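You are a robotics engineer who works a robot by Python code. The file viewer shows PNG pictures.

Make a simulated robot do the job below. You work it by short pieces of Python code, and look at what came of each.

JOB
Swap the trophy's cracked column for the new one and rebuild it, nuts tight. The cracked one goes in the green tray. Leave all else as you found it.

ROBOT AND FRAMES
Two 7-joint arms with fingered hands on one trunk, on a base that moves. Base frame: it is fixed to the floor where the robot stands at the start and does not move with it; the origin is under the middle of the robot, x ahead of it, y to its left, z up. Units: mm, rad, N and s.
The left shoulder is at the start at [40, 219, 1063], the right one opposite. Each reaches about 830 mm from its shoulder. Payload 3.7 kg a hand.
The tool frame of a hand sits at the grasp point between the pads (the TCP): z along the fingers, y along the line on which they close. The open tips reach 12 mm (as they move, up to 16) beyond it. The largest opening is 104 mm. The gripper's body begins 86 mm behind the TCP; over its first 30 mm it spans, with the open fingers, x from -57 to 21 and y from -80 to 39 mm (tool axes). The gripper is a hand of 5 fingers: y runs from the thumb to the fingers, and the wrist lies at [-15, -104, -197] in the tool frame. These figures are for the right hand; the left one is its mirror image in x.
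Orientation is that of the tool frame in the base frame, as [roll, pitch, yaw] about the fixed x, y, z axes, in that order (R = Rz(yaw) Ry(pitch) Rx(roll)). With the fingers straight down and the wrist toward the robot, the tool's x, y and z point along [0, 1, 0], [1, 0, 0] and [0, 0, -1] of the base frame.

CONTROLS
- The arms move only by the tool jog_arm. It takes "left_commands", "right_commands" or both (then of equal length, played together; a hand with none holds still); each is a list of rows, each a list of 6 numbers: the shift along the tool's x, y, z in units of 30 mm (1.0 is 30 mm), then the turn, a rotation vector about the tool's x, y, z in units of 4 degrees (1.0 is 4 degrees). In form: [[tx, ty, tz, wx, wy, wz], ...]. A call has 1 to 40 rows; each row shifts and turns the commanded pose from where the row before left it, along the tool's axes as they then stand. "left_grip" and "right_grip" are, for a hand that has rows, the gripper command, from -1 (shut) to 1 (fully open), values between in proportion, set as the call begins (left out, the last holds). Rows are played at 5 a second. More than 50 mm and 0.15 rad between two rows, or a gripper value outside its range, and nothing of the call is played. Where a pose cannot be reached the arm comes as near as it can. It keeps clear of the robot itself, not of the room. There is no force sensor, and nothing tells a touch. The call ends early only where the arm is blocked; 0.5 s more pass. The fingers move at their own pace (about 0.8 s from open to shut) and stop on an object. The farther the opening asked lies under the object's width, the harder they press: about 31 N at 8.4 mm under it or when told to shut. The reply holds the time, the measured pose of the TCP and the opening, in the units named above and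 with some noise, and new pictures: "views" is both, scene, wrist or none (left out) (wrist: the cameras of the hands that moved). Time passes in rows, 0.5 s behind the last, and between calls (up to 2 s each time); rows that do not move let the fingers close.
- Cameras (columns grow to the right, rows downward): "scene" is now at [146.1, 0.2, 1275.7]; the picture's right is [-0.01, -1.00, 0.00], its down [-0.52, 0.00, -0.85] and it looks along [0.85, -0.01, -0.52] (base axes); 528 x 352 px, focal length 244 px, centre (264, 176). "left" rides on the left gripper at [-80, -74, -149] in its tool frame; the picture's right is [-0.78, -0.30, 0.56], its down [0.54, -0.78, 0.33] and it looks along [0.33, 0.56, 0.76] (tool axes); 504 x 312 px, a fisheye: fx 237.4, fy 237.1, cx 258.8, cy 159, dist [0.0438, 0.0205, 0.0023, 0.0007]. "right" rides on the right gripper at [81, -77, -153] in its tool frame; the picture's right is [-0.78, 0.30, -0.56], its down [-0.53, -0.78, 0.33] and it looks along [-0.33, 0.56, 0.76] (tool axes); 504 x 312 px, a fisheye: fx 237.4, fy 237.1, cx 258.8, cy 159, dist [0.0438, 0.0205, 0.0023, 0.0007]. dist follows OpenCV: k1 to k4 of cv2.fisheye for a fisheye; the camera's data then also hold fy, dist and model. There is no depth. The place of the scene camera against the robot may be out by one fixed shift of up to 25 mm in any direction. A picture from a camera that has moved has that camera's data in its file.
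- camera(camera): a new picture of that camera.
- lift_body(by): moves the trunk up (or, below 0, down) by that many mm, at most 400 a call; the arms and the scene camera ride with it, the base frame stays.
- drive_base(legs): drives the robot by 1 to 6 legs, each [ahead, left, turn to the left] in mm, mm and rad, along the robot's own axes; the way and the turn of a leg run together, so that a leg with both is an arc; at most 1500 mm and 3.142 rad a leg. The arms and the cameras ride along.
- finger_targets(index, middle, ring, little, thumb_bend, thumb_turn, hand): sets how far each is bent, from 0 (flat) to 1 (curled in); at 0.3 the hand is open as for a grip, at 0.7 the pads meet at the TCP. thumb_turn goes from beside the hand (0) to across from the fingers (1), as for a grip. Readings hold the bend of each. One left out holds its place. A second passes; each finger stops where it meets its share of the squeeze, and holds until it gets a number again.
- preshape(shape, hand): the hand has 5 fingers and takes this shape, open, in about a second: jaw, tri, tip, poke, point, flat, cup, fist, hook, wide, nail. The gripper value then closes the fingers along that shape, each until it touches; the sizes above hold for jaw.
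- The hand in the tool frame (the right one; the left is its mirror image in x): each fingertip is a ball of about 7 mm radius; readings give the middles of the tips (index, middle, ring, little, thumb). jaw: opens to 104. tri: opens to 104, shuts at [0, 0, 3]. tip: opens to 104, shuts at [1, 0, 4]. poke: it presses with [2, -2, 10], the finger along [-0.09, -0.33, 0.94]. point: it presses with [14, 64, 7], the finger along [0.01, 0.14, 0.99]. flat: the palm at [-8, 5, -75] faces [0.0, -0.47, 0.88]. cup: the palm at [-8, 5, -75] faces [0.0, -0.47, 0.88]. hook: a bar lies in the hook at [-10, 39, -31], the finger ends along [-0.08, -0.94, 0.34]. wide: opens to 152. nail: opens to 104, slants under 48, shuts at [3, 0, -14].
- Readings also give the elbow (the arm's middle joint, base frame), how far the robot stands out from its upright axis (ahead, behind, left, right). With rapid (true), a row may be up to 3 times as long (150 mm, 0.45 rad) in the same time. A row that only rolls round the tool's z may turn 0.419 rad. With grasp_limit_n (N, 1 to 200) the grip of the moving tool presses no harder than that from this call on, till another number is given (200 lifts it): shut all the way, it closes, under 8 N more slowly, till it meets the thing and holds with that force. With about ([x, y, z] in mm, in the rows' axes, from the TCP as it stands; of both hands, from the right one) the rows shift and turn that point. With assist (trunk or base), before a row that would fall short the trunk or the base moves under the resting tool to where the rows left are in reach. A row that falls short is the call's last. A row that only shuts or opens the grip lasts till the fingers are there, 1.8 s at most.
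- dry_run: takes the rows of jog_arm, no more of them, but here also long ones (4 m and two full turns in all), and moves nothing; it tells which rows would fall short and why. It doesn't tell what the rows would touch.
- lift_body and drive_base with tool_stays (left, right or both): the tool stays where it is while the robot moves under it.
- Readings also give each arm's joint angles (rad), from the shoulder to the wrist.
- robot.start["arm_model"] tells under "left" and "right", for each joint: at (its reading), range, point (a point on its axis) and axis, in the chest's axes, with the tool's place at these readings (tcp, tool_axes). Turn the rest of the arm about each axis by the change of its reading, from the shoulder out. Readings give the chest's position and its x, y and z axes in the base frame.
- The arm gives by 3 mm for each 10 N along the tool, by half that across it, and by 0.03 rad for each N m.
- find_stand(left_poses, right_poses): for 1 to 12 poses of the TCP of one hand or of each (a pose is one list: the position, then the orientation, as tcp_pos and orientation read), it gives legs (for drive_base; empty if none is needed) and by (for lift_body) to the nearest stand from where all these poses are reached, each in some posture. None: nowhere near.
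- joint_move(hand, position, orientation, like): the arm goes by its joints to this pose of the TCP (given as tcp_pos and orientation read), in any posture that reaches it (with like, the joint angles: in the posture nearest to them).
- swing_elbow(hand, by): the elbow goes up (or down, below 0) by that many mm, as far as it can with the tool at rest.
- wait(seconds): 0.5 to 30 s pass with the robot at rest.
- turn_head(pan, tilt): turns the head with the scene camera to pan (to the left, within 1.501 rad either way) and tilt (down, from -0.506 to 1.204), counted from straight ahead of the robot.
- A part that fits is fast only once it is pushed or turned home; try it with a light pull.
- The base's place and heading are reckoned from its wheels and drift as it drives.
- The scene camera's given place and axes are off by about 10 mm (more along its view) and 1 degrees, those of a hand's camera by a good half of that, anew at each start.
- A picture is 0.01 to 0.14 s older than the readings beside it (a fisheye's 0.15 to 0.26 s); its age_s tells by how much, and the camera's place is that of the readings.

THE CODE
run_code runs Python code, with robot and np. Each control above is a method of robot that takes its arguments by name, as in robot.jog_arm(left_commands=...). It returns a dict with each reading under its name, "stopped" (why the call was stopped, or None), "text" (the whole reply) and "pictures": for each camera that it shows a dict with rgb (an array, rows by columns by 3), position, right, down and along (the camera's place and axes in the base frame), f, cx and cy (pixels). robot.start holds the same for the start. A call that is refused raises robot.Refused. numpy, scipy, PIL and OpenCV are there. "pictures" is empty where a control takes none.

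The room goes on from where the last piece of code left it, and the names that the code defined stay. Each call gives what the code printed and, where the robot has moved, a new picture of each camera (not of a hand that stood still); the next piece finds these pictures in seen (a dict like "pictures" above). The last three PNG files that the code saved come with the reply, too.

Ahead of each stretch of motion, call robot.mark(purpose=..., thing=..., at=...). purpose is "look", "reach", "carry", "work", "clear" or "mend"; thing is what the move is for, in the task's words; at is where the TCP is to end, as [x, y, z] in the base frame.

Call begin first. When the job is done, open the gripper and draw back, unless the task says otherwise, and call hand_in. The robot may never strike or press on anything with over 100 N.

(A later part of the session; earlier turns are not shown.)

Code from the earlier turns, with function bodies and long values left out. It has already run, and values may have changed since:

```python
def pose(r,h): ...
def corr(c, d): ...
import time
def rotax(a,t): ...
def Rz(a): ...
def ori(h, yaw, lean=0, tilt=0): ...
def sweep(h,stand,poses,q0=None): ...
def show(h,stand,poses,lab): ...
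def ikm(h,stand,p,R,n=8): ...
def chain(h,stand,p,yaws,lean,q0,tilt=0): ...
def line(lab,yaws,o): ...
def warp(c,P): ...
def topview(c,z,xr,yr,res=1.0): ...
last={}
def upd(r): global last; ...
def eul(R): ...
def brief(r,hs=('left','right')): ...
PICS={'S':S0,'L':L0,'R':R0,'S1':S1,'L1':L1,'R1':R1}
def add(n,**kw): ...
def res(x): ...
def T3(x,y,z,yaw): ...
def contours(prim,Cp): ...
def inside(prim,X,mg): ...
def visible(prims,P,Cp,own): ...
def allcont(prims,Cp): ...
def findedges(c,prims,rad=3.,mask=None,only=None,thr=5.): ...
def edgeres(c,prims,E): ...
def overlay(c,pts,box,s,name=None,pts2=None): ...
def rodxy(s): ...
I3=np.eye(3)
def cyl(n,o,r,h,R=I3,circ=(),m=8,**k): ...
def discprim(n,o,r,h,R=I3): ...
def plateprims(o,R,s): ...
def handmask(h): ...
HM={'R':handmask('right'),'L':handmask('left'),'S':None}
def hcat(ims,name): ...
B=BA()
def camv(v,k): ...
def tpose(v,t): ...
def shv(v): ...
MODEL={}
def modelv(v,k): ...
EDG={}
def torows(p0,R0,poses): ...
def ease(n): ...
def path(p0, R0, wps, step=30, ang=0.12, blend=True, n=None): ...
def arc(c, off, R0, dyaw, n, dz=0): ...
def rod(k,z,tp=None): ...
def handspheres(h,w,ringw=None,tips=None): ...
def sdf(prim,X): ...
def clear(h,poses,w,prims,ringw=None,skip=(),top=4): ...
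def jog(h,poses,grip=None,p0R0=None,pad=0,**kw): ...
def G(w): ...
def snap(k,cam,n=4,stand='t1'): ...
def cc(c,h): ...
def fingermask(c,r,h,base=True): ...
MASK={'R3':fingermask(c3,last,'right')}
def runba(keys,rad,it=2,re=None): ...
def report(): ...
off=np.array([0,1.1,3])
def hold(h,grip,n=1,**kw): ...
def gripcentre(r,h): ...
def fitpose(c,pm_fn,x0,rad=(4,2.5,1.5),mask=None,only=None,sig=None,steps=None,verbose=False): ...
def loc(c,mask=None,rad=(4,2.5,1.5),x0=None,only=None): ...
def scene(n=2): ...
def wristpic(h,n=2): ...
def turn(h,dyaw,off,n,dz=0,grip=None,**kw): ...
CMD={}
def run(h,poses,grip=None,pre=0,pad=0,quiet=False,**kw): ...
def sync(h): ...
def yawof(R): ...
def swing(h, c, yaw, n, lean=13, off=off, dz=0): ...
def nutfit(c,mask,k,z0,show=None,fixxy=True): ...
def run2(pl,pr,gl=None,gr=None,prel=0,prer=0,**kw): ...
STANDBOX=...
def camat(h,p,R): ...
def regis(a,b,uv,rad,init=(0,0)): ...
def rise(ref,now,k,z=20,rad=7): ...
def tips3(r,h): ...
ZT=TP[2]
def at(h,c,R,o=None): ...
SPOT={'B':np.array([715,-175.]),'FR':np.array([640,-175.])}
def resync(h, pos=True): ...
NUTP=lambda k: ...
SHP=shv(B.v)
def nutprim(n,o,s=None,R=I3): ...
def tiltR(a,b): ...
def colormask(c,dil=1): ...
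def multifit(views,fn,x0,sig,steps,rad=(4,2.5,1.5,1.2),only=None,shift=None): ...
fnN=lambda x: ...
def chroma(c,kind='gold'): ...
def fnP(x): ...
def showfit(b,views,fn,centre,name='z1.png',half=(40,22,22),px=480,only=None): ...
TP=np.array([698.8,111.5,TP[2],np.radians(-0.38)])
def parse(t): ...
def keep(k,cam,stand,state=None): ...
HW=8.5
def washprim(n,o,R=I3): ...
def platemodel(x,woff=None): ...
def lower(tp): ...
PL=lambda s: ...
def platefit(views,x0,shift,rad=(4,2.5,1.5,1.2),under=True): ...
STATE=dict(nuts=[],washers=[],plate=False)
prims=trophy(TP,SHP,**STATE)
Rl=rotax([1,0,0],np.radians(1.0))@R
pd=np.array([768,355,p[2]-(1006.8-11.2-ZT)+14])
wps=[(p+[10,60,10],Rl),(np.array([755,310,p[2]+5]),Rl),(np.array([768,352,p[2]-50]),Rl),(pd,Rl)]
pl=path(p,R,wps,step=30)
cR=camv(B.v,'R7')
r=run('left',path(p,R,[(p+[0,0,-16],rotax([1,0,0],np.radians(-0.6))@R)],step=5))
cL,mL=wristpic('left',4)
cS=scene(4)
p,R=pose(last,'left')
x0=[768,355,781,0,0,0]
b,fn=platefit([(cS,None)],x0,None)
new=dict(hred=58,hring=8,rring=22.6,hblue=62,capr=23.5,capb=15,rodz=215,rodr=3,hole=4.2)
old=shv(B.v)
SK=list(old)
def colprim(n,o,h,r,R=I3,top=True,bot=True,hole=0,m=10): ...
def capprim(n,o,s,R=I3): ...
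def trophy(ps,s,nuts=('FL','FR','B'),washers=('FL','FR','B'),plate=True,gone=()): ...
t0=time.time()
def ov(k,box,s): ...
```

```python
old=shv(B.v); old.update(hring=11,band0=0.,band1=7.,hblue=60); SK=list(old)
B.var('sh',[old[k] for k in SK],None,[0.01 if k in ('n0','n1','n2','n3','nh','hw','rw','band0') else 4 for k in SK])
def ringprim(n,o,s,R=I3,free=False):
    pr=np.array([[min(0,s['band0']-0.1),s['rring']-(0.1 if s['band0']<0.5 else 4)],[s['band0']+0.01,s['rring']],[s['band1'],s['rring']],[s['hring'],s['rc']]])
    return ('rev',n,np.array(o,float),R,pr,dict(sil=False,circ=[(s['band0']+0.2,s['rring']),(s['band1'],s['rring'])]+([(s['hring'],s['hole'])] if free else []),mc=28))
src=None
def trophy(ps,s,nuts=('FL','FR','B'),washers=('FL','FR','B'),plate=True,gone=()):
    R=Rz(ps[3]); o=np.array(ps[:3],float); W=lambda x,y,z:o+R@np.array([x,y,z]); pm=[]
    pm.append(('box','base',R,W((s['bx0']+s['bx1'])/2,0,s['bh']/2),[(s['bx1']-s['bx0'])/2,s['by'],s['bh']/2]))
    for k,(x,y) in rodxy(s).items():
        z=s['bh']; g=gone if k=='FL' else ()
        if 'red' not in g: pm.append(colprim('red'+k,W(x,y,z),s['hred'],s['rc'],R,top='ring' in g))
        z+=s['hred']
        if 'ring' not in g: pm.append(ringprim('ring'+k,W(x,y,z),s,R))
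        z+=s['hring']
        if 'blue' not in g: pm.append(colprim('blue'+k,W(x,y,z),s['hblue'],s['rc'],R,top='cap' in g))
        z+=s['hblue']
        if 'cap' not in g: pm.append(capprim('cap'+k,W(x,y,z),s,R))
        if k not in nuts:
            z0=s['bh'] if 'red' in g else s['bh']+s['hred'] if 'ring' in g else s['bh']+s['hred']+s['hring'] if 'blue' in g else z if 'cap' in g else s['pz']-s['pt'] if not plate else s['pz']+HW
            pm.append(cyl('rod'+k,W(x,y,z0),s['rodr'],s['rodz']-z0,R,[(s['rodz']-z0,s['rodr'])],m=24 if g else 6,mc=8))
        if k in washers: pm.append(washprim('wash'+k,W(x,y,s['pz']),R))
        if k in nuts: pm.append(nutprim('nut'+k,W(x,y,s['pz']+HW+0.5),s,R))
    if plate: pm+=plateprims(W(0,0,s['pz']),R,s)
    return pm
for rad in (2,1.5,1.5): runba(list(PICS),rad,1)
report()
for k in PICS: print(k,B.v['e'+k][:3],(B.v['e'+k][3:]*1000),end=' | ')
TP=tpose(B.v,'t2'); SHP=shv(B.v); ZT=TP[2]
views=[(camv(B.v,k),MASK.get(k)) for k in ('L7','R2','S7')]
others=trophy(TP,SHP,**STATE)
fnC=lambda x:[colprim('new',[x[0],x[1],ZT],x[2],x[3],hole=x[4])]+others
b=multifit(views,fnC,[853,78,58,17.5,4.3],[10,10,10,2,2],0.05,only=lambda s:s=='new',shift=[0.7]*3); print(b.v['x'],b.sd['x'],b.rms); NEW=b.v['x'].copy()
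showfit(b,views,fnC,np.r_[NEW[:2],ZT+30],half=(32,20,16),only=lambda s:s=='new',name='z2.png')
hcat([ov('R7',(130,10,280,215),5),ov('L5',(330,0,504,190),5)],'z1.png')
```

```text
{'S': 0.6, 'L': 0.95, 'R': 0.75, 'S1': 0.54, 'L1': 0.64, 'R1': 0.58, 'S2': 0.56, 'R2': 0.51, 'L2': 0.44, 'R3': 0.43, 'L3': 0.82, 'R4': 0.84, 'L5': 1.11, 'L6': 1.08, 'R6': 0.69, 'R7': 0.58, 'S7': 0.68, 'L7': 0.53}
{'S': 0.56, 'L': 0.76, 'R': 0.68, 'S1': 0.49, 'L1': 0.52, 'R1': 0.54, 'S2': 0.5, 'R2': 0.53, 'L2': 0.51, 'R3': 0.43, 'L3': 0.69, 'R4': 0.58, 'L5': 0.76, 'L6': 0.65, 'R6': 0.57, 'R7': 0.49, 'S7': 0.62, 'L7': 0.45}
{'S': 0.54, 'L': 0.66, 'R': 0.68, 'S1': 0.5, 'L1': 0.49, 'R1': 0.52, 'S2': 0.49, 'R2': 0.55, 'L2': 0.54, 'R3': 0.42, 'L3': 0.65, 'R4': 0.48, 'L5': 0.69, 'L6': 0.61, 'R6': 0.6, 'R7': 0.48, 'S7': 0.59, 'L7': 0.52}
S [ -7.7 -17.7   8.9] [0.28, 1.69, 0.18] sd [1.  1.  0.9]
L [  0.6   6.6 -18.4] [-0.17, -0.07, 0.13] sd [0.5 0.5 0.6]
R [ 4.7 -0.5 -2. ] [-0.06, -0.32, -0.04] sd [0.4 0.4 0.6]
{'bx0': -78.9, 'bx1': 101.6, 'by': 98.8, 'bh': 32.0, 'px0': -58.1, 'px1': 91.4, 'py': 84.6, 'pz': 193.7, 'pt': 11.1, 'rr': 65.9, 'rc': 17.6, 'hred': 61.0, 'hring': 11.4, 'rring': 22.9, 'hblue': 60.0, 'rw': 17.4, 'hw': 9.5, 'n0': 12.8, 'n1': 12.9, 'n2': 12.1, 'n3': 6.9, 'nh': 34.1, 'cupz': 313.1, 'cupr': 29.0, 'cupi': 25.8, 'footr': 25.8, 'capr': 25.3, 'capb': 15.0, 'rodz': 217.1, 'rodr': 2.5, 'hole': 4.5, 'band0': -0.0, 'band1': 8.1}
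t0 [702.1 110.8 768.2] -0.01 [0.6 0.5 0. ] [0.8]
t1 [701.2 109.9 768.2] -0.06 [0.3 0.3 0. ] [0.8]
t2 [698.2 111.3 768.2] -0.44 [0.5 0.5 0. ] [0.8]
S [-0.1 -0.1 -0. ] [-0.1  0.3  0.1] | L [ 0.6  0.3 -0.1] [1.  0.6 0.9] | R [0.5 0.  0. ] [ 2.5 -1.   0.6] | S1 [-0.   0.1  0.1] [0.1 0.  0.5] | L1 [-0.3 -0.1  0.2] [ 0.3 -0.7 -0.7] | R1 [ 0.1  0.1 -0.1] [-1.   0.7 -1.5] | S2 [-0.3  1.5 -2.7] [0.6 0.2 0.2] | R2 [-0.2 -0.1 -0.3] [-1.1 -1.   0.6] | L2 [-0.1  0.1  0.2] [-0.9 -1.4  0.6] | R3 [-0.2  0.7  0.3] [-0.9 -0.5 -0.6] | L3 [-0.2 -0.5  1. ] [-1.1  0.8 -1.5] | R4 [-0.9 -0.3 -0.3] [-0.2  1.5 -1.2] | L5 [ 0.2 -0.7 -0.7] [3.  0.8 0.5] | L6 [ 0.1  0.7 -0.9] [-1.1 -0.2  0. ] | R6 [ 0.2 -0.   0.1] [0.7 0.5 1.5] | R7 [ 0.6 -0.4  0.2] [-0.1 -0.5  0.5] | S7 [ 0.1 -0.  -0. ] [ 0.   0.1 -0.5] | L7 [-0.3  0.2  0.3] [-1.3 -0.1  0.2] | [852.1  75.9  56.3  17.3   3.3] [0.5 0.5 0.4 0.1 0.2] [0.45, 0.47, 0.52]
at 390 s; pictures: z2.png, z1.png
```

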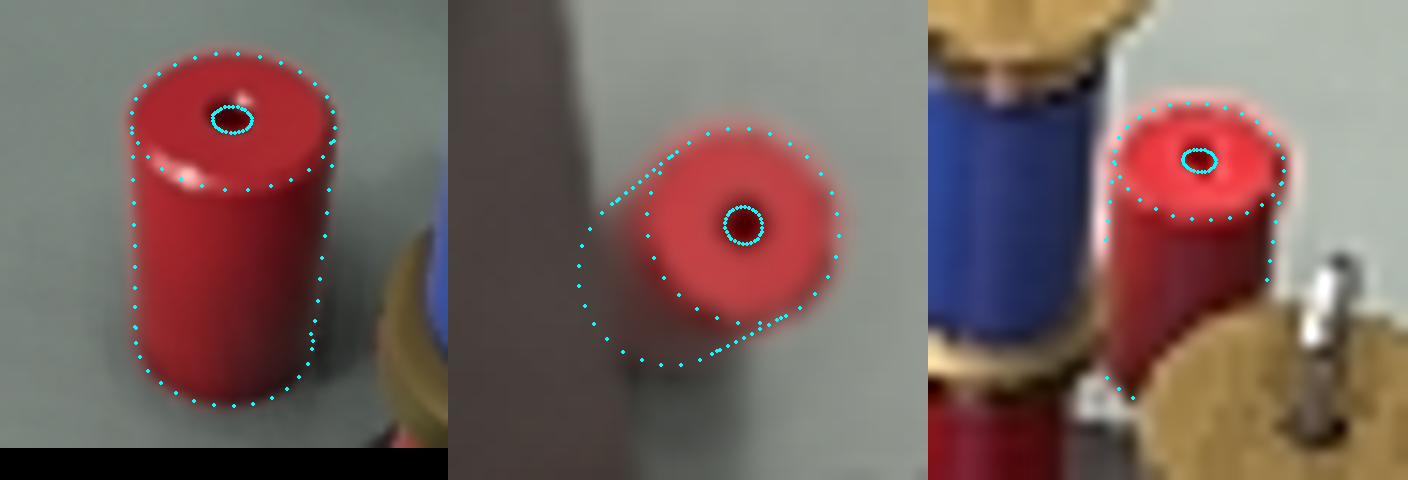

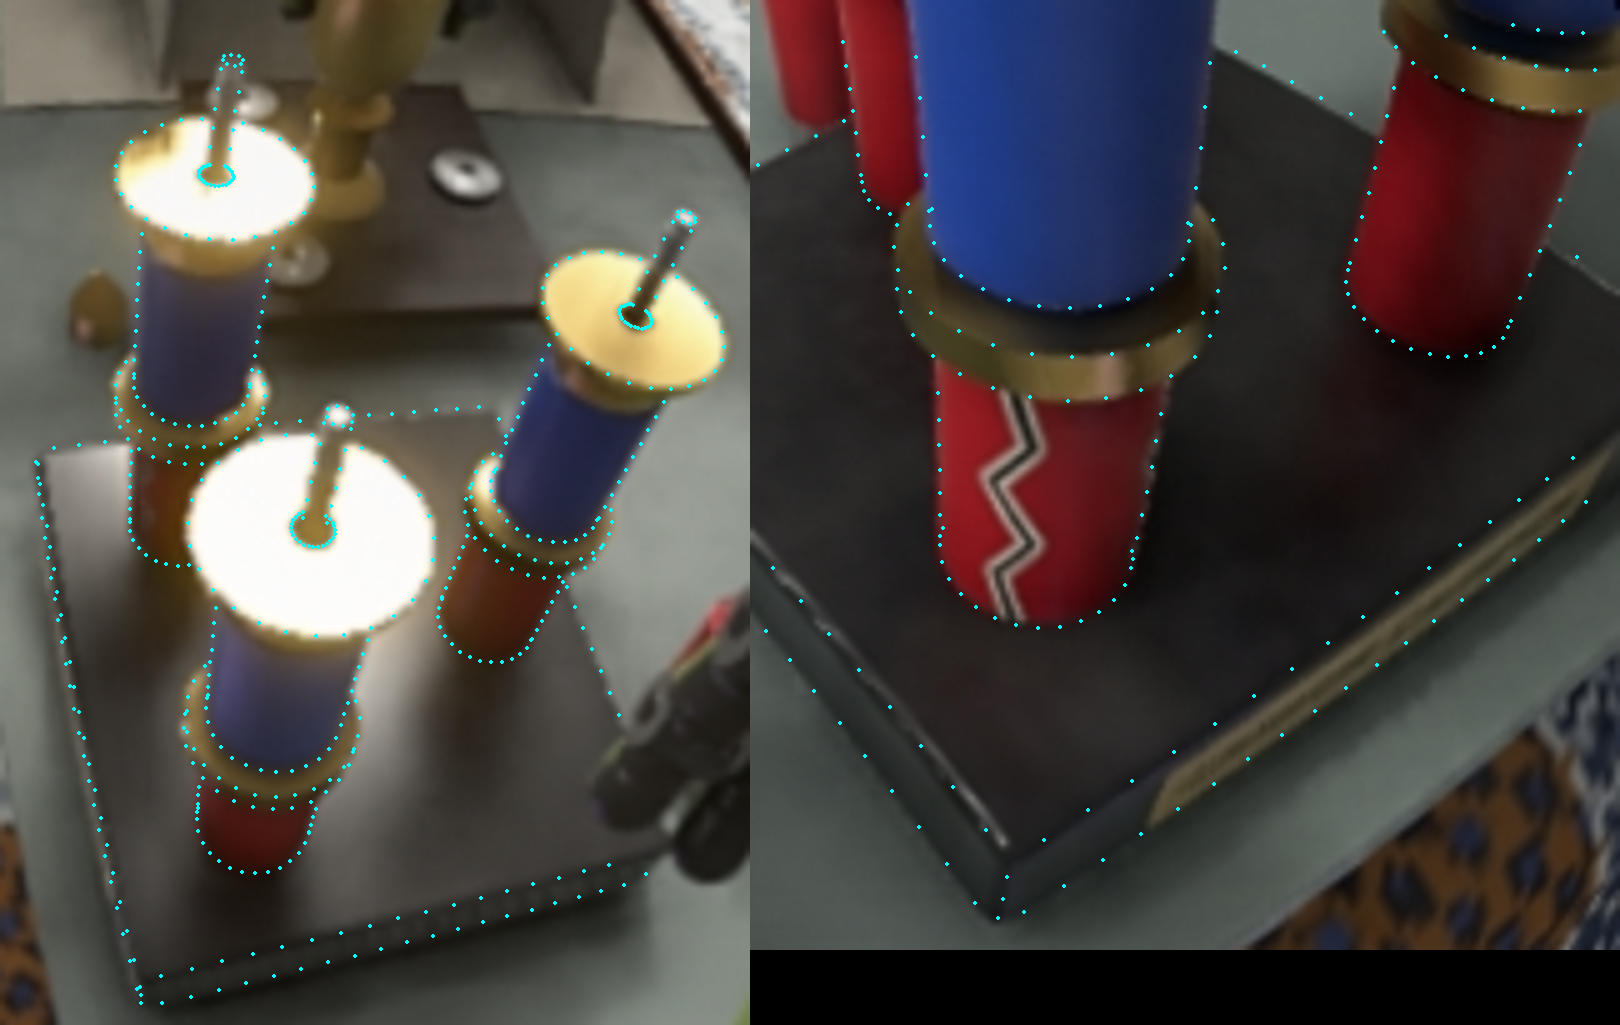

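```python
SHP.update(hred=57.2,hring=15.2,band0=3.8,band1=11.9,hblue=57.2,rodr=2.7,hole=4.2,rc=17.4)
STATE=dict(nuts=[],washers=[],plate=False,gone=[]); prims=trophy(TP,SHP,**STATE)
ZRED=ZT+SHP['bh']; ZRING=ZRED+SHP['hred']; ZBLUE=ZRING+SHP['hring']; ZCAP=ZBLUE+SHP['hblue']; ZCT=ZT+SHP['pz']-SHP['pt']; ZROD=ZT+SHP['rodz']; print(ZRED,ZRING,ZBLUE,ZCAP,ZCT,ZROD)
XD=np.array([769,355.8,ZT+11.1,0,0,np.radians(-0.7)])
def room(): return trophy(TP,SHP,**STATE)+STANDBOX+[NUTP(k) for k in ONTABLE]+LOOSE
ONTABLE=['FL','FR','B']; LOOSE=[(pm[0],'t'+pm[1])+pm[2:] for pm in platemodel(XD)]+[colprim('new',np.r_[NEW[:2],ZT],57.2,17.4)]
STANDBOX[2]=('box','table',I3,np.array([825,220,ZT-20]),[235,450,20])
p,R=CMD['left']
r=run('left',[(p+[0,0,-1.5],R)]); resync('left')
p,R=CMD['left']; c=rod('FL',ZCT-6.5); R0l=ori('left',0,0)
wps=[(p+[0,0,48],R),(np.array([735,300,1010.]),R0l),at('left',c+[3,25,75],R0l),at('left',c+[0,0,55],R0l)]
pl=path(p,R,wps,step=32); print(len(pl),clear('left',pl[1:],72,room(),0))
robot.mark(purpose='reach',thing='gold cap of the front left column',at=(c+[0,0,3]).tolist())
r=run('left',pl,G(76),pre=2); resync('left')
prims=trophy(TP,SHP,**STATE)
cL,mL=wristpic('left',4); xl=loc(cL,mL); cS=scene(); loc(cS); b,fn=platefit([(cS,None)],XD,None)
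overlay(cL,findedges(cL,prims,1.5,mL)['shown'],(200,110,440,312),5,'z1.png')
```

```text
800.2725287688669 857.4725287688669 872.672528768867 929.872528768867 950.857322147816 985.3284872101689
left 1 rows -> [769.1 354.9 877.6] err [ 1.1 -0.1 -1.8] [ 0.3  0.  -0.4] w 43.4 t 390.7
12 [(16.8, 'tcup', 0, [28.0, 7.0, 0.0]), (24.0, 'rodFL', 10, [28.0, 7.0, 0.0]), (43.8, 'capFL', 10, [11.0, 43.0, 4.0]), (63.6, 'capB', 10, [-6.0, 43.0, 3.0])]
left 14 rows -> [ 664.7  169.1 1002.7] err [0.1 0.5 0.3] [-0.1 -0.3  0.3] w 74.8 t 394.6
trophy [697.7 110. ] yaw -0.6 sd [0.08, 0.08] 0.77 525
trophy [696.8 111.8] yaw -0.55 sd [0.18, 0.12] 0.6 597
plate [766.2 356.5 775.9] tilt/yaw [-0.06, -0.12, -1.71] sd [0.93, 0.58, 1.08] [0.18, 0.2, 0.24] [0.3] [array([0., 0., 0.])]
at 395 s; pictures: scene, left, z1.png
```

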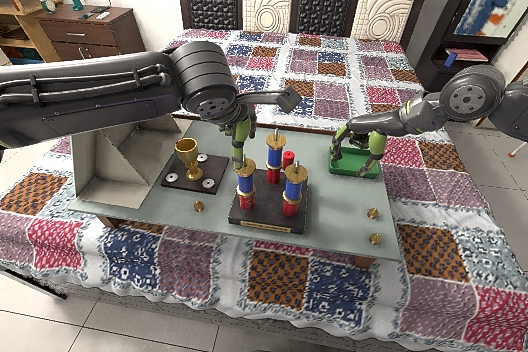

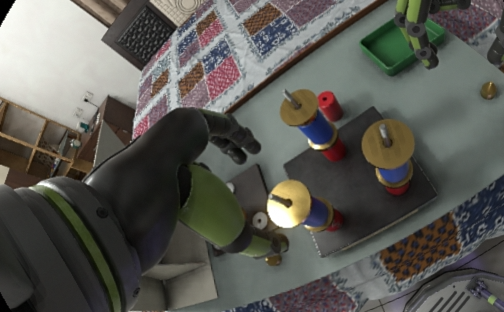

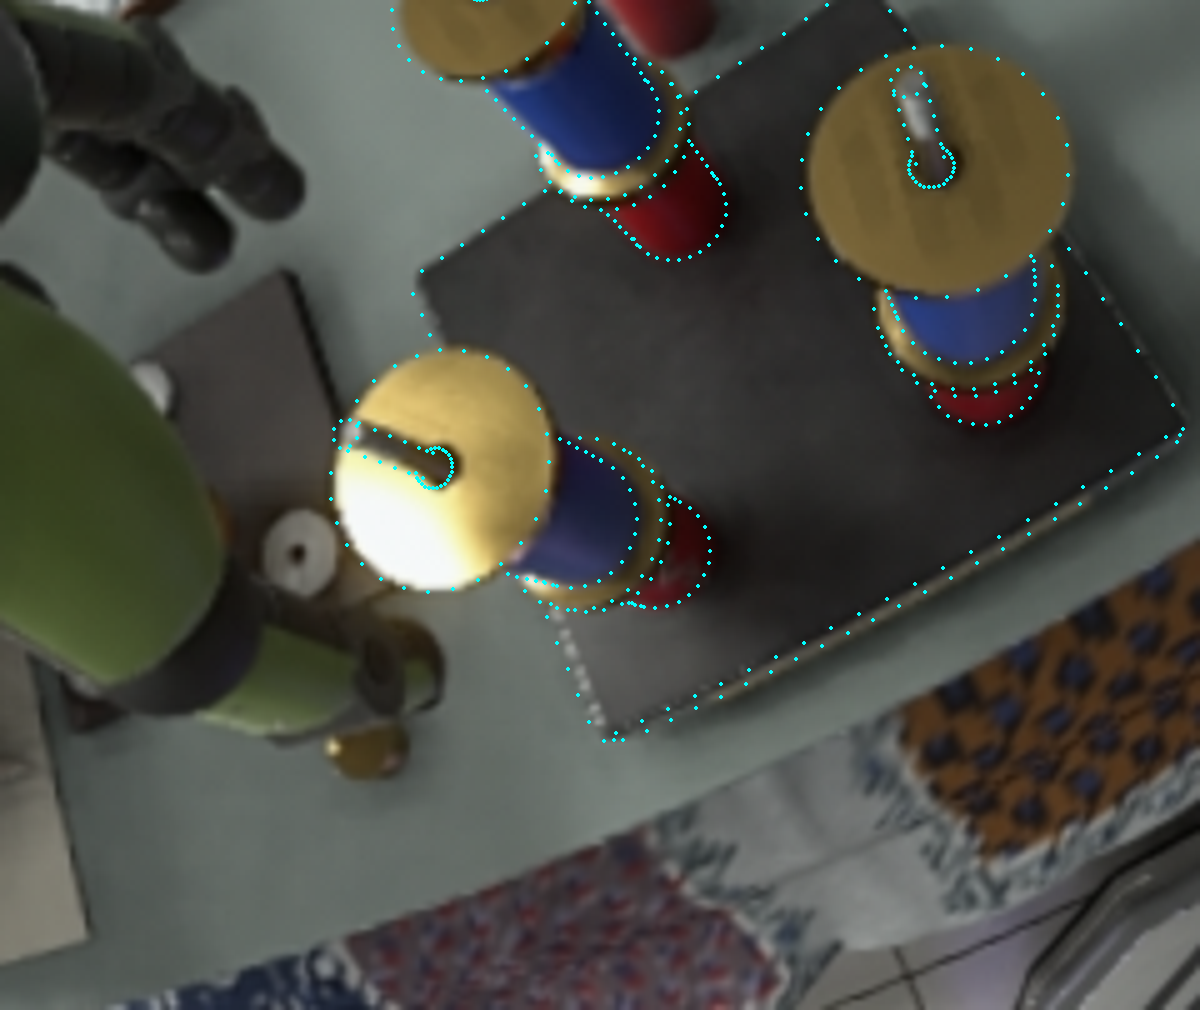

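```python
c=np.array([665.5,167.8,ZCT-6.5]); offk=np.array([0,0.7,3])
r=run('left',path(*CMD['left'],[at('left',c,R0l,offk)],step=15))
r=hold('left',-1,grasp_limit_n=7); print(gripcentre(r,'left'))
cL,mL=wristpic('left',4); cR,mR=wristpic('right',4)
hcat([overlay(cL,None,(200,120,340,260),5),overlay(cR,None,(130,0,230,100),7)],'z1.png')
```

```text
left 5 rows -> [665.7 167.4 946.5] err [ 0.9 -0.4 -0.9] [-0.1 -0.2  0.1] w 74.8 t 396.0
left grip -> 42.2 [665.7 167.4 946.8] [[-9.2, 26.5, 3.9], [8.8, 26.8, 4.3], [-0.1, -30.5, 3.2]] t 397.7
(array([664.5, 167.7]), np.float64(22.288207482870313), array([943. , 942.6, 943.5]))
at 398 s; pictures: scene, left, z1.png
```

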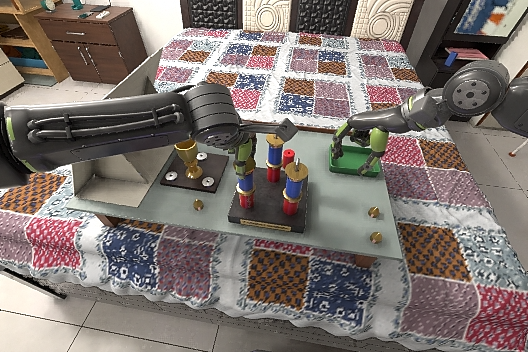

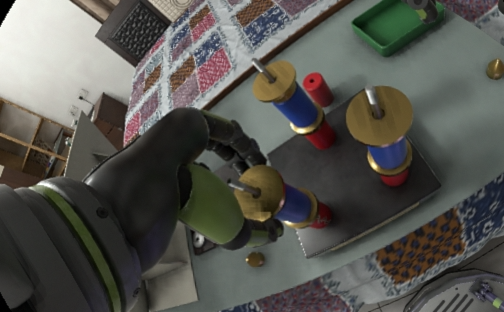

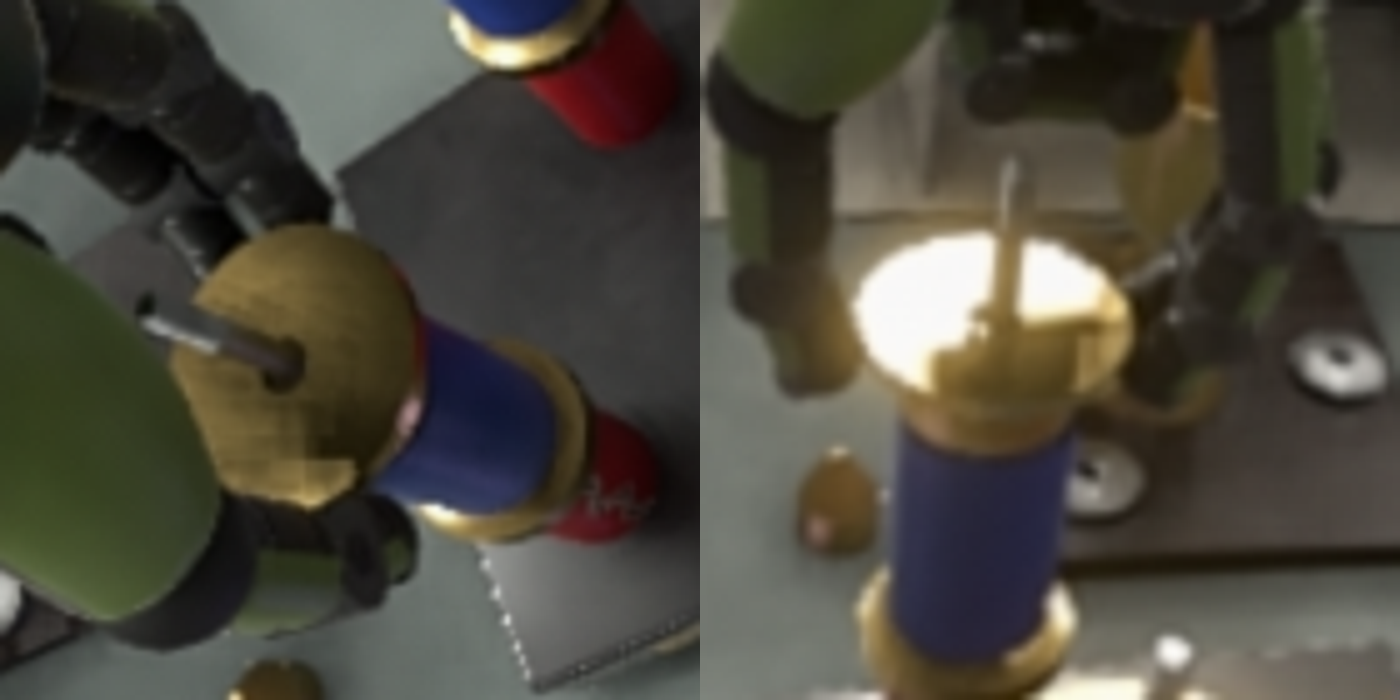

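```python
SPOT['cap']=np.array([632,250.]); SPOT['blue']=np.array([632,378.])
robot.mark(purpose='carry',thing='gold cap to the table',at=np.r_[SPOT['cap'],785].tolist())
p,R=CMD['left']; CAPCMD=CMD['left']
r=run('left',path(p,R,[(p+[0,0,68],R)],step=13)); print(tips3(r,'left'))
cL,mL=wristpic('left',4); cR,mR=wristpic('right',4); cS=scene()
CAPUP=dict(cL=cL,cR=cR,cS=cS,read=last,cmd=CMD['left'])
hcat([overlay(cL,None,(200,120,340,260),5),overlay(cR,None,(130,0,230,100),7)],'z1.png')
```

```text
left 7 rows -> [ 666.5  168.  1016.2] err [1.7 0.2 0.8] [-0.1 -0.2  0.1] w 41.1 t 399.4
[[-9.7, 26.3, 4.3], [8.9, 25.0, 4.0], [-1.3, -29.5, 3.1]]
at 399 s; pictures: scene, left, z1.png
```

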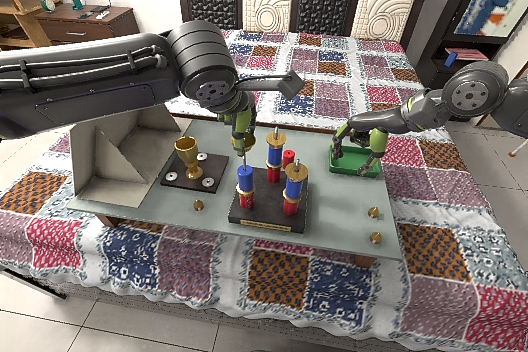

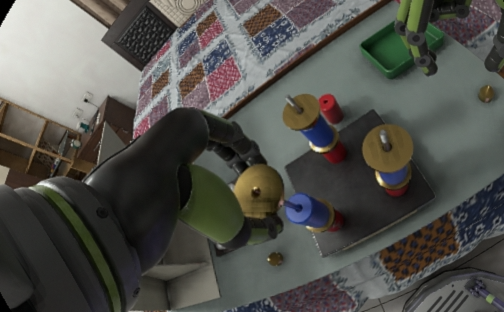

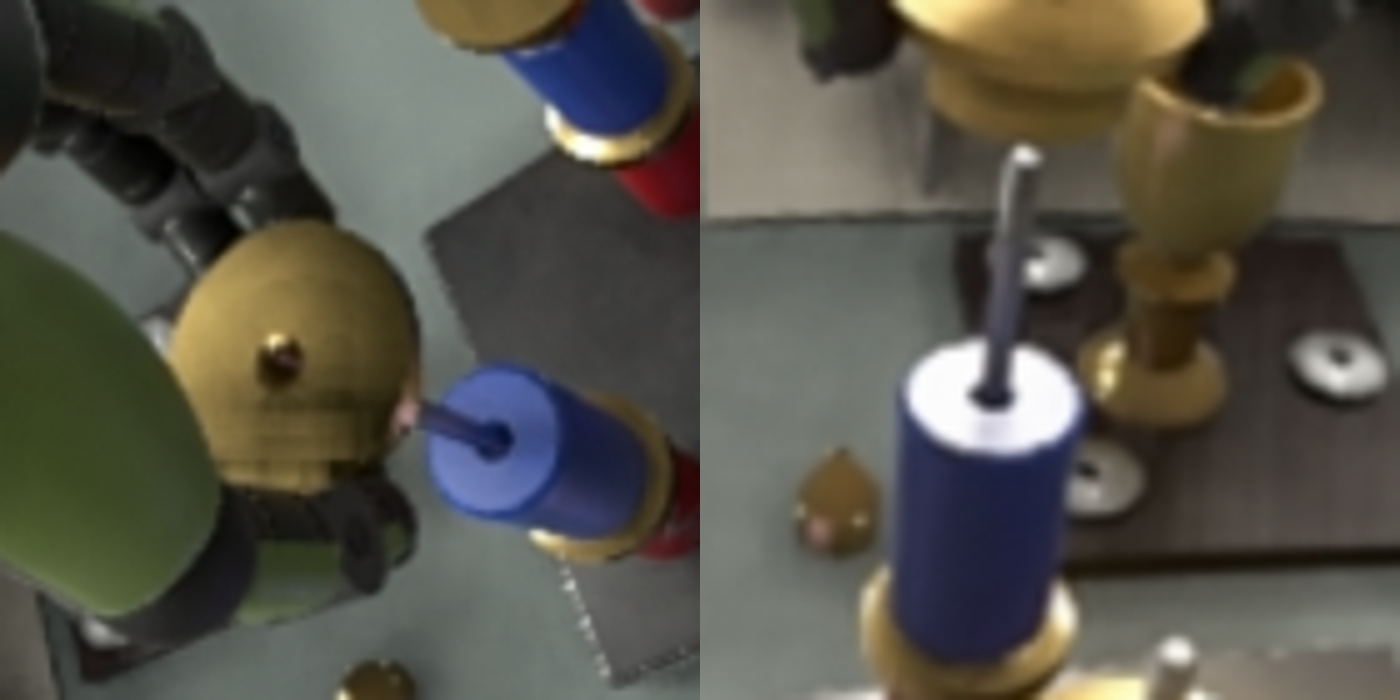

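```python
STATE['gone']=['cap']
def without(name): return [pm for pm in trophy(TP,SHP,**STATE) if pm[1]!=name]
oth=without('blueFL'); a=rod('FL',0)
fnB=lambda x:[colprim('blue',[x[0],x[1],ZBLUE],x[2],x[3],hole=x[4],bot=False)]+oth
b=multifit([(cR,mR),(cL,mL)],fnB,[a[0],a[1],57,17.4,4.2],[3,3,5,1,1],0.05,only=lambda s:s=='blue',shift=[0.7,0.7]); print(b.v['x'],b.sd['x'],b.rms)
hb=b.v['x'][2]; SHP['hblue']=hb; ZCAP=ZBLUE+hb; HCAP=ZCT-ZCAP; print(ZCAP,HCAP)
zt=946.8-(ZCAP-ZT)
p,R=CMD['left']; g=np.r_[SPOT['cap'],0]
wps=[(np.array([655,225,p[2]]),R),(np.array([636,250,940.]),R),(np.r_[SPOT['cap'],zt+30],R)]
pl=path(p,R,wps,step=32); pl+=path(*pl[-1],[(np.r_[SPOT['cap'],zt+0.6],R)],step=10)
print(len(pl),clear('left',pl,45,room(),0))
r=run('left',pl); print(gripcentre(r,'left'),tips3(r,'left'),zt)
cL,mL=wristpic('left',4); cS=scene()
hcat([overlay(cL,None,(200,120,340,260),5),overlay(cS,None,(170,170,250,240),10)],'z1.png')
```

```text
[666.5 167.9  59.4  16.5   4.5] [0.7 1.  1.4 0.1 0.1] [0.39, 0.79]
932.0417854651017 18.81553668271431
14 [(4.4, 'table', 13, [11.0, 30.0, 4.0]), (8.1, 'tnutFL', 13, [44.0, 15.0, -28.0]), (24.2, 'base', 13, [-7.0, 38.0, -20.0]), (29.6, 'rodFL', 0, [-6.0, 30.0, 3.0])]
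left 14 rows -> [632.4 248.7 784.5] err [ 0.4 -1.3  0.9] [-0.1  0.3 -0.4] w 40.3 t 402.5
(array([631.3, 246.4]), np.float64(21.40004138333229), array([780.1, 780.4, 781.5])) [[-9.7, 26.3, 4.3], [8.9, 25.0, 4.0], [-1.3, -29.5, 3.1]] 782.9813544419244
at 403 s; pictures: scene, left, z1.png
```

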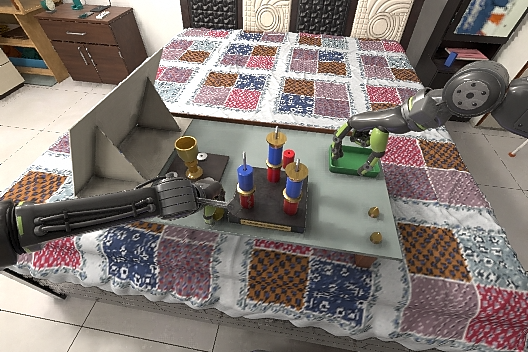

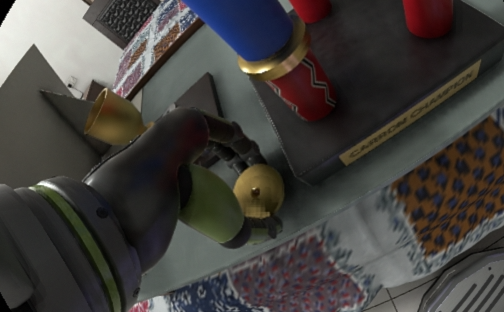

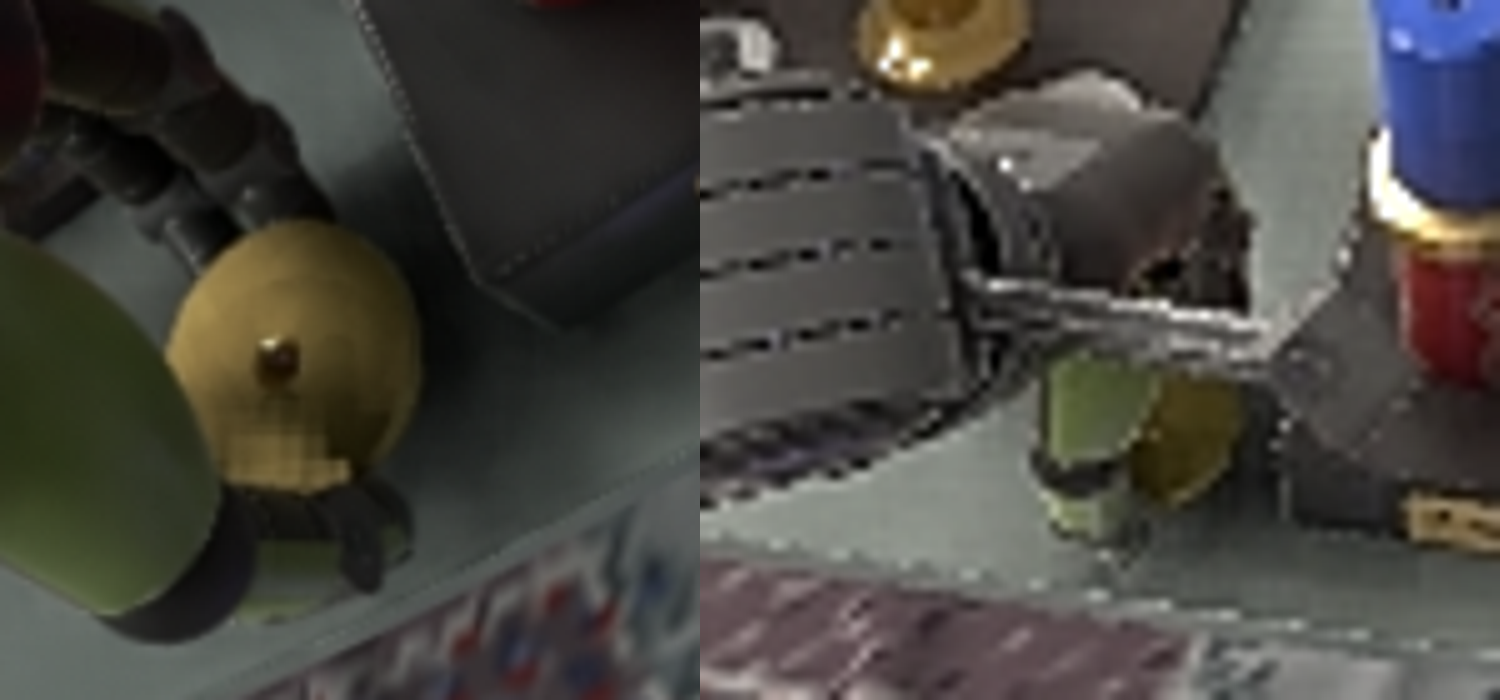

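```python
SPOT['cap']=np.array([631.3,246.8]); CAPDOWN=dict(cmd=CMD['left'],read=last,cL=cL)
LOOSE.append(capprim('tcap',np.r_[SPOT['cap'],ZT],SHP))
p,R=CMD['left']; c=np.array([665.2,167.8,ZCAP-9.5])
wps=[(p+[0,0,40],R),(np.array([638,246,950.]),R),(np.array([655,205,1010.]),R),at('left',np.r_[c[:2],1003],R0l,offk)]
pl=[(p+[0,0,-1],R),(p+[0,0,-1],R)]+path(p,R,wps,step=32); print(len(pl),clear('left',pl[2:],62,room(),0))
robot.mark(purpose='reach',thing='blue column on the front left rod',at=(c+[0,0,3]).tolist())
r=run('left',pl,G(62))
cL,mL=wristpic('left',4); xl=loc(cL,mL); cS=scene(); loc(cS)
overlay(cS,None,(170,170,250,240),10,'z1.png')
```

```text
13 [(6.1, 'tcap', 0, [28.0, 7.0, 0.0]), (16.2, 'tnutFL', 0, [28.0, 7.0, 0.0]), (19.0, 'table', 0, [11.0, 38.0, 4.0]), (25.6, 'rodFL', 10, [28.0, 7.0, 0.0])]
left 13 rows -> [ 665.2  166.8 1008.5] err [ 0.7 -1.   2.5] [-0.1  0.3 -0.3] w 63.3 t 406.2
trophy [698.3 110.3] yaw -0.64 sd [0.09, 0.08] 0.82 541
trophy [696.7 112.1] yaw -0.63 sd [0.19, 0.12] 0.63 608
at 406 s; pictures: scene, left, z1.png
```

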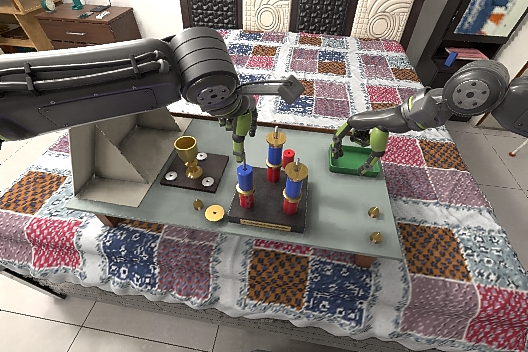

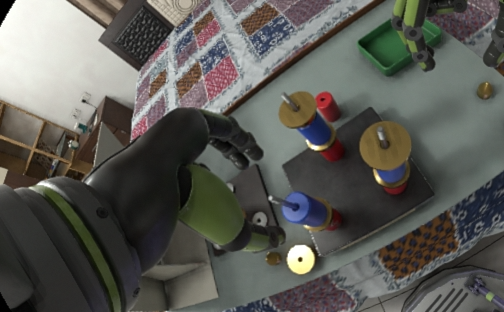

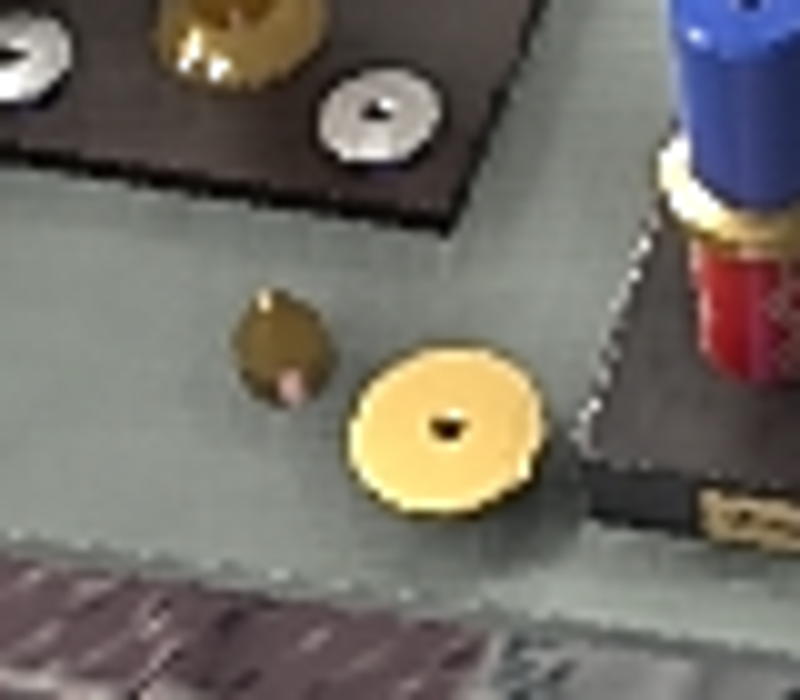

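```python
resync('left'); c=np.array([665.3,167.8,ZCAP-9.5])
r=run('left',path(*CMD['left'],[at('left',c,R0l,off)],step=18))
r=hold('left',-1,grasp_limit_n=8); print(gripcentre(r,'left')); BLUEGRIP=last
cL,mL=wristpic('left',4); cR,mR=wristpic('right',4); BLUE0=dict(cL=cL,cR=cR,read=last,cmd=CMD['left'])
hcat([overlay(cL,None,(200,120,340,260),5),overlay(cR,None,(130,0,230,100),7)],'z1.png')
```

```text
left 7 rows -> [664.3 168.2 924.5] err [ 0.1  0.4 -1. ] [-0.1 -0.1  0.3] w 63.3 t 407.9
left grip -> 28.8 [664.8 168.5 924.4] [[-9.2, 20.9, 3.7], [8.8, 21.7, 4.9], [0.8, -25.5, 2.9]] t 410.0
(array([663.6, 169.3]), np.float64(17.280096140425183), array([920.8, 919.6, 921.4]))
at 410 s; pictures: scene, left, z1.png
```

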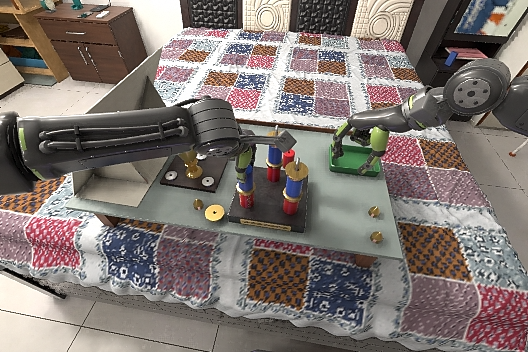

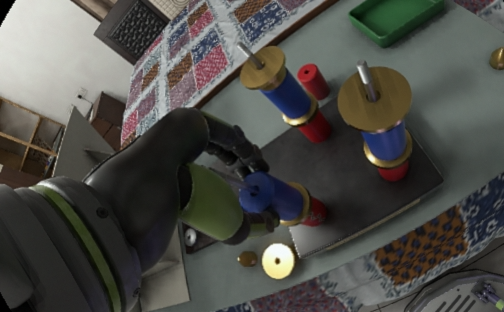

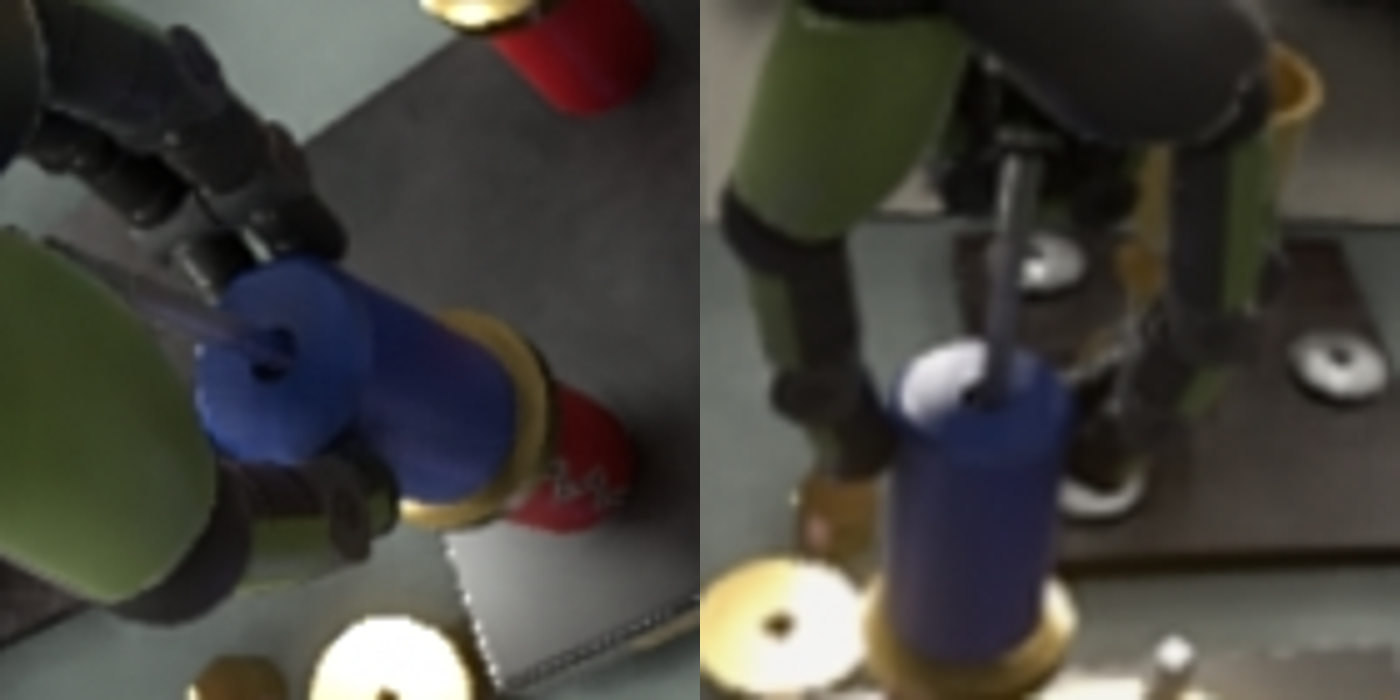

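```python
robot.mark(purpose='carry',thing='blue column to the table',at=np.r_[SPOT['blue'],820].tolist())
p,R=CMD['left']
r=run('left',path(p,R,[(p+[1,0,10],R),(p+[0.5,0,124],R)],step=16)); print(tips3(r,'left'))
cL,mL=wristpic('left',4); cR,mR=wristpic('right',4); cS=scene(); BLUEUP=dict(cL=cL,cR=cR,cS=cS,read=last,cmd=CMD['left'],mL=mL)
STATE['gone']=['cap','blue']; loc(cS)
hcat([overlay(cL,None,(200,120,360,260),5),overlay(cR,None,(130,0,230,120),6)],'z1.png')
```

```text
left 10 rows -> [ 663.2  167.8 1048. ] err [-1.5  0.  -1.5] [-0.1 -0.1  0.2] w 29.4 t 412.5
[[-9.2, 20.3, 4.1], [9.1, 19.7, 4.2], [0.8, -25.5, 2.9]]
trophy [696.9 111.9] yaw -0.65 sd [0.19, 0.12] 0.59 561
at 413 s; pictures: scene, left, z1.png
```

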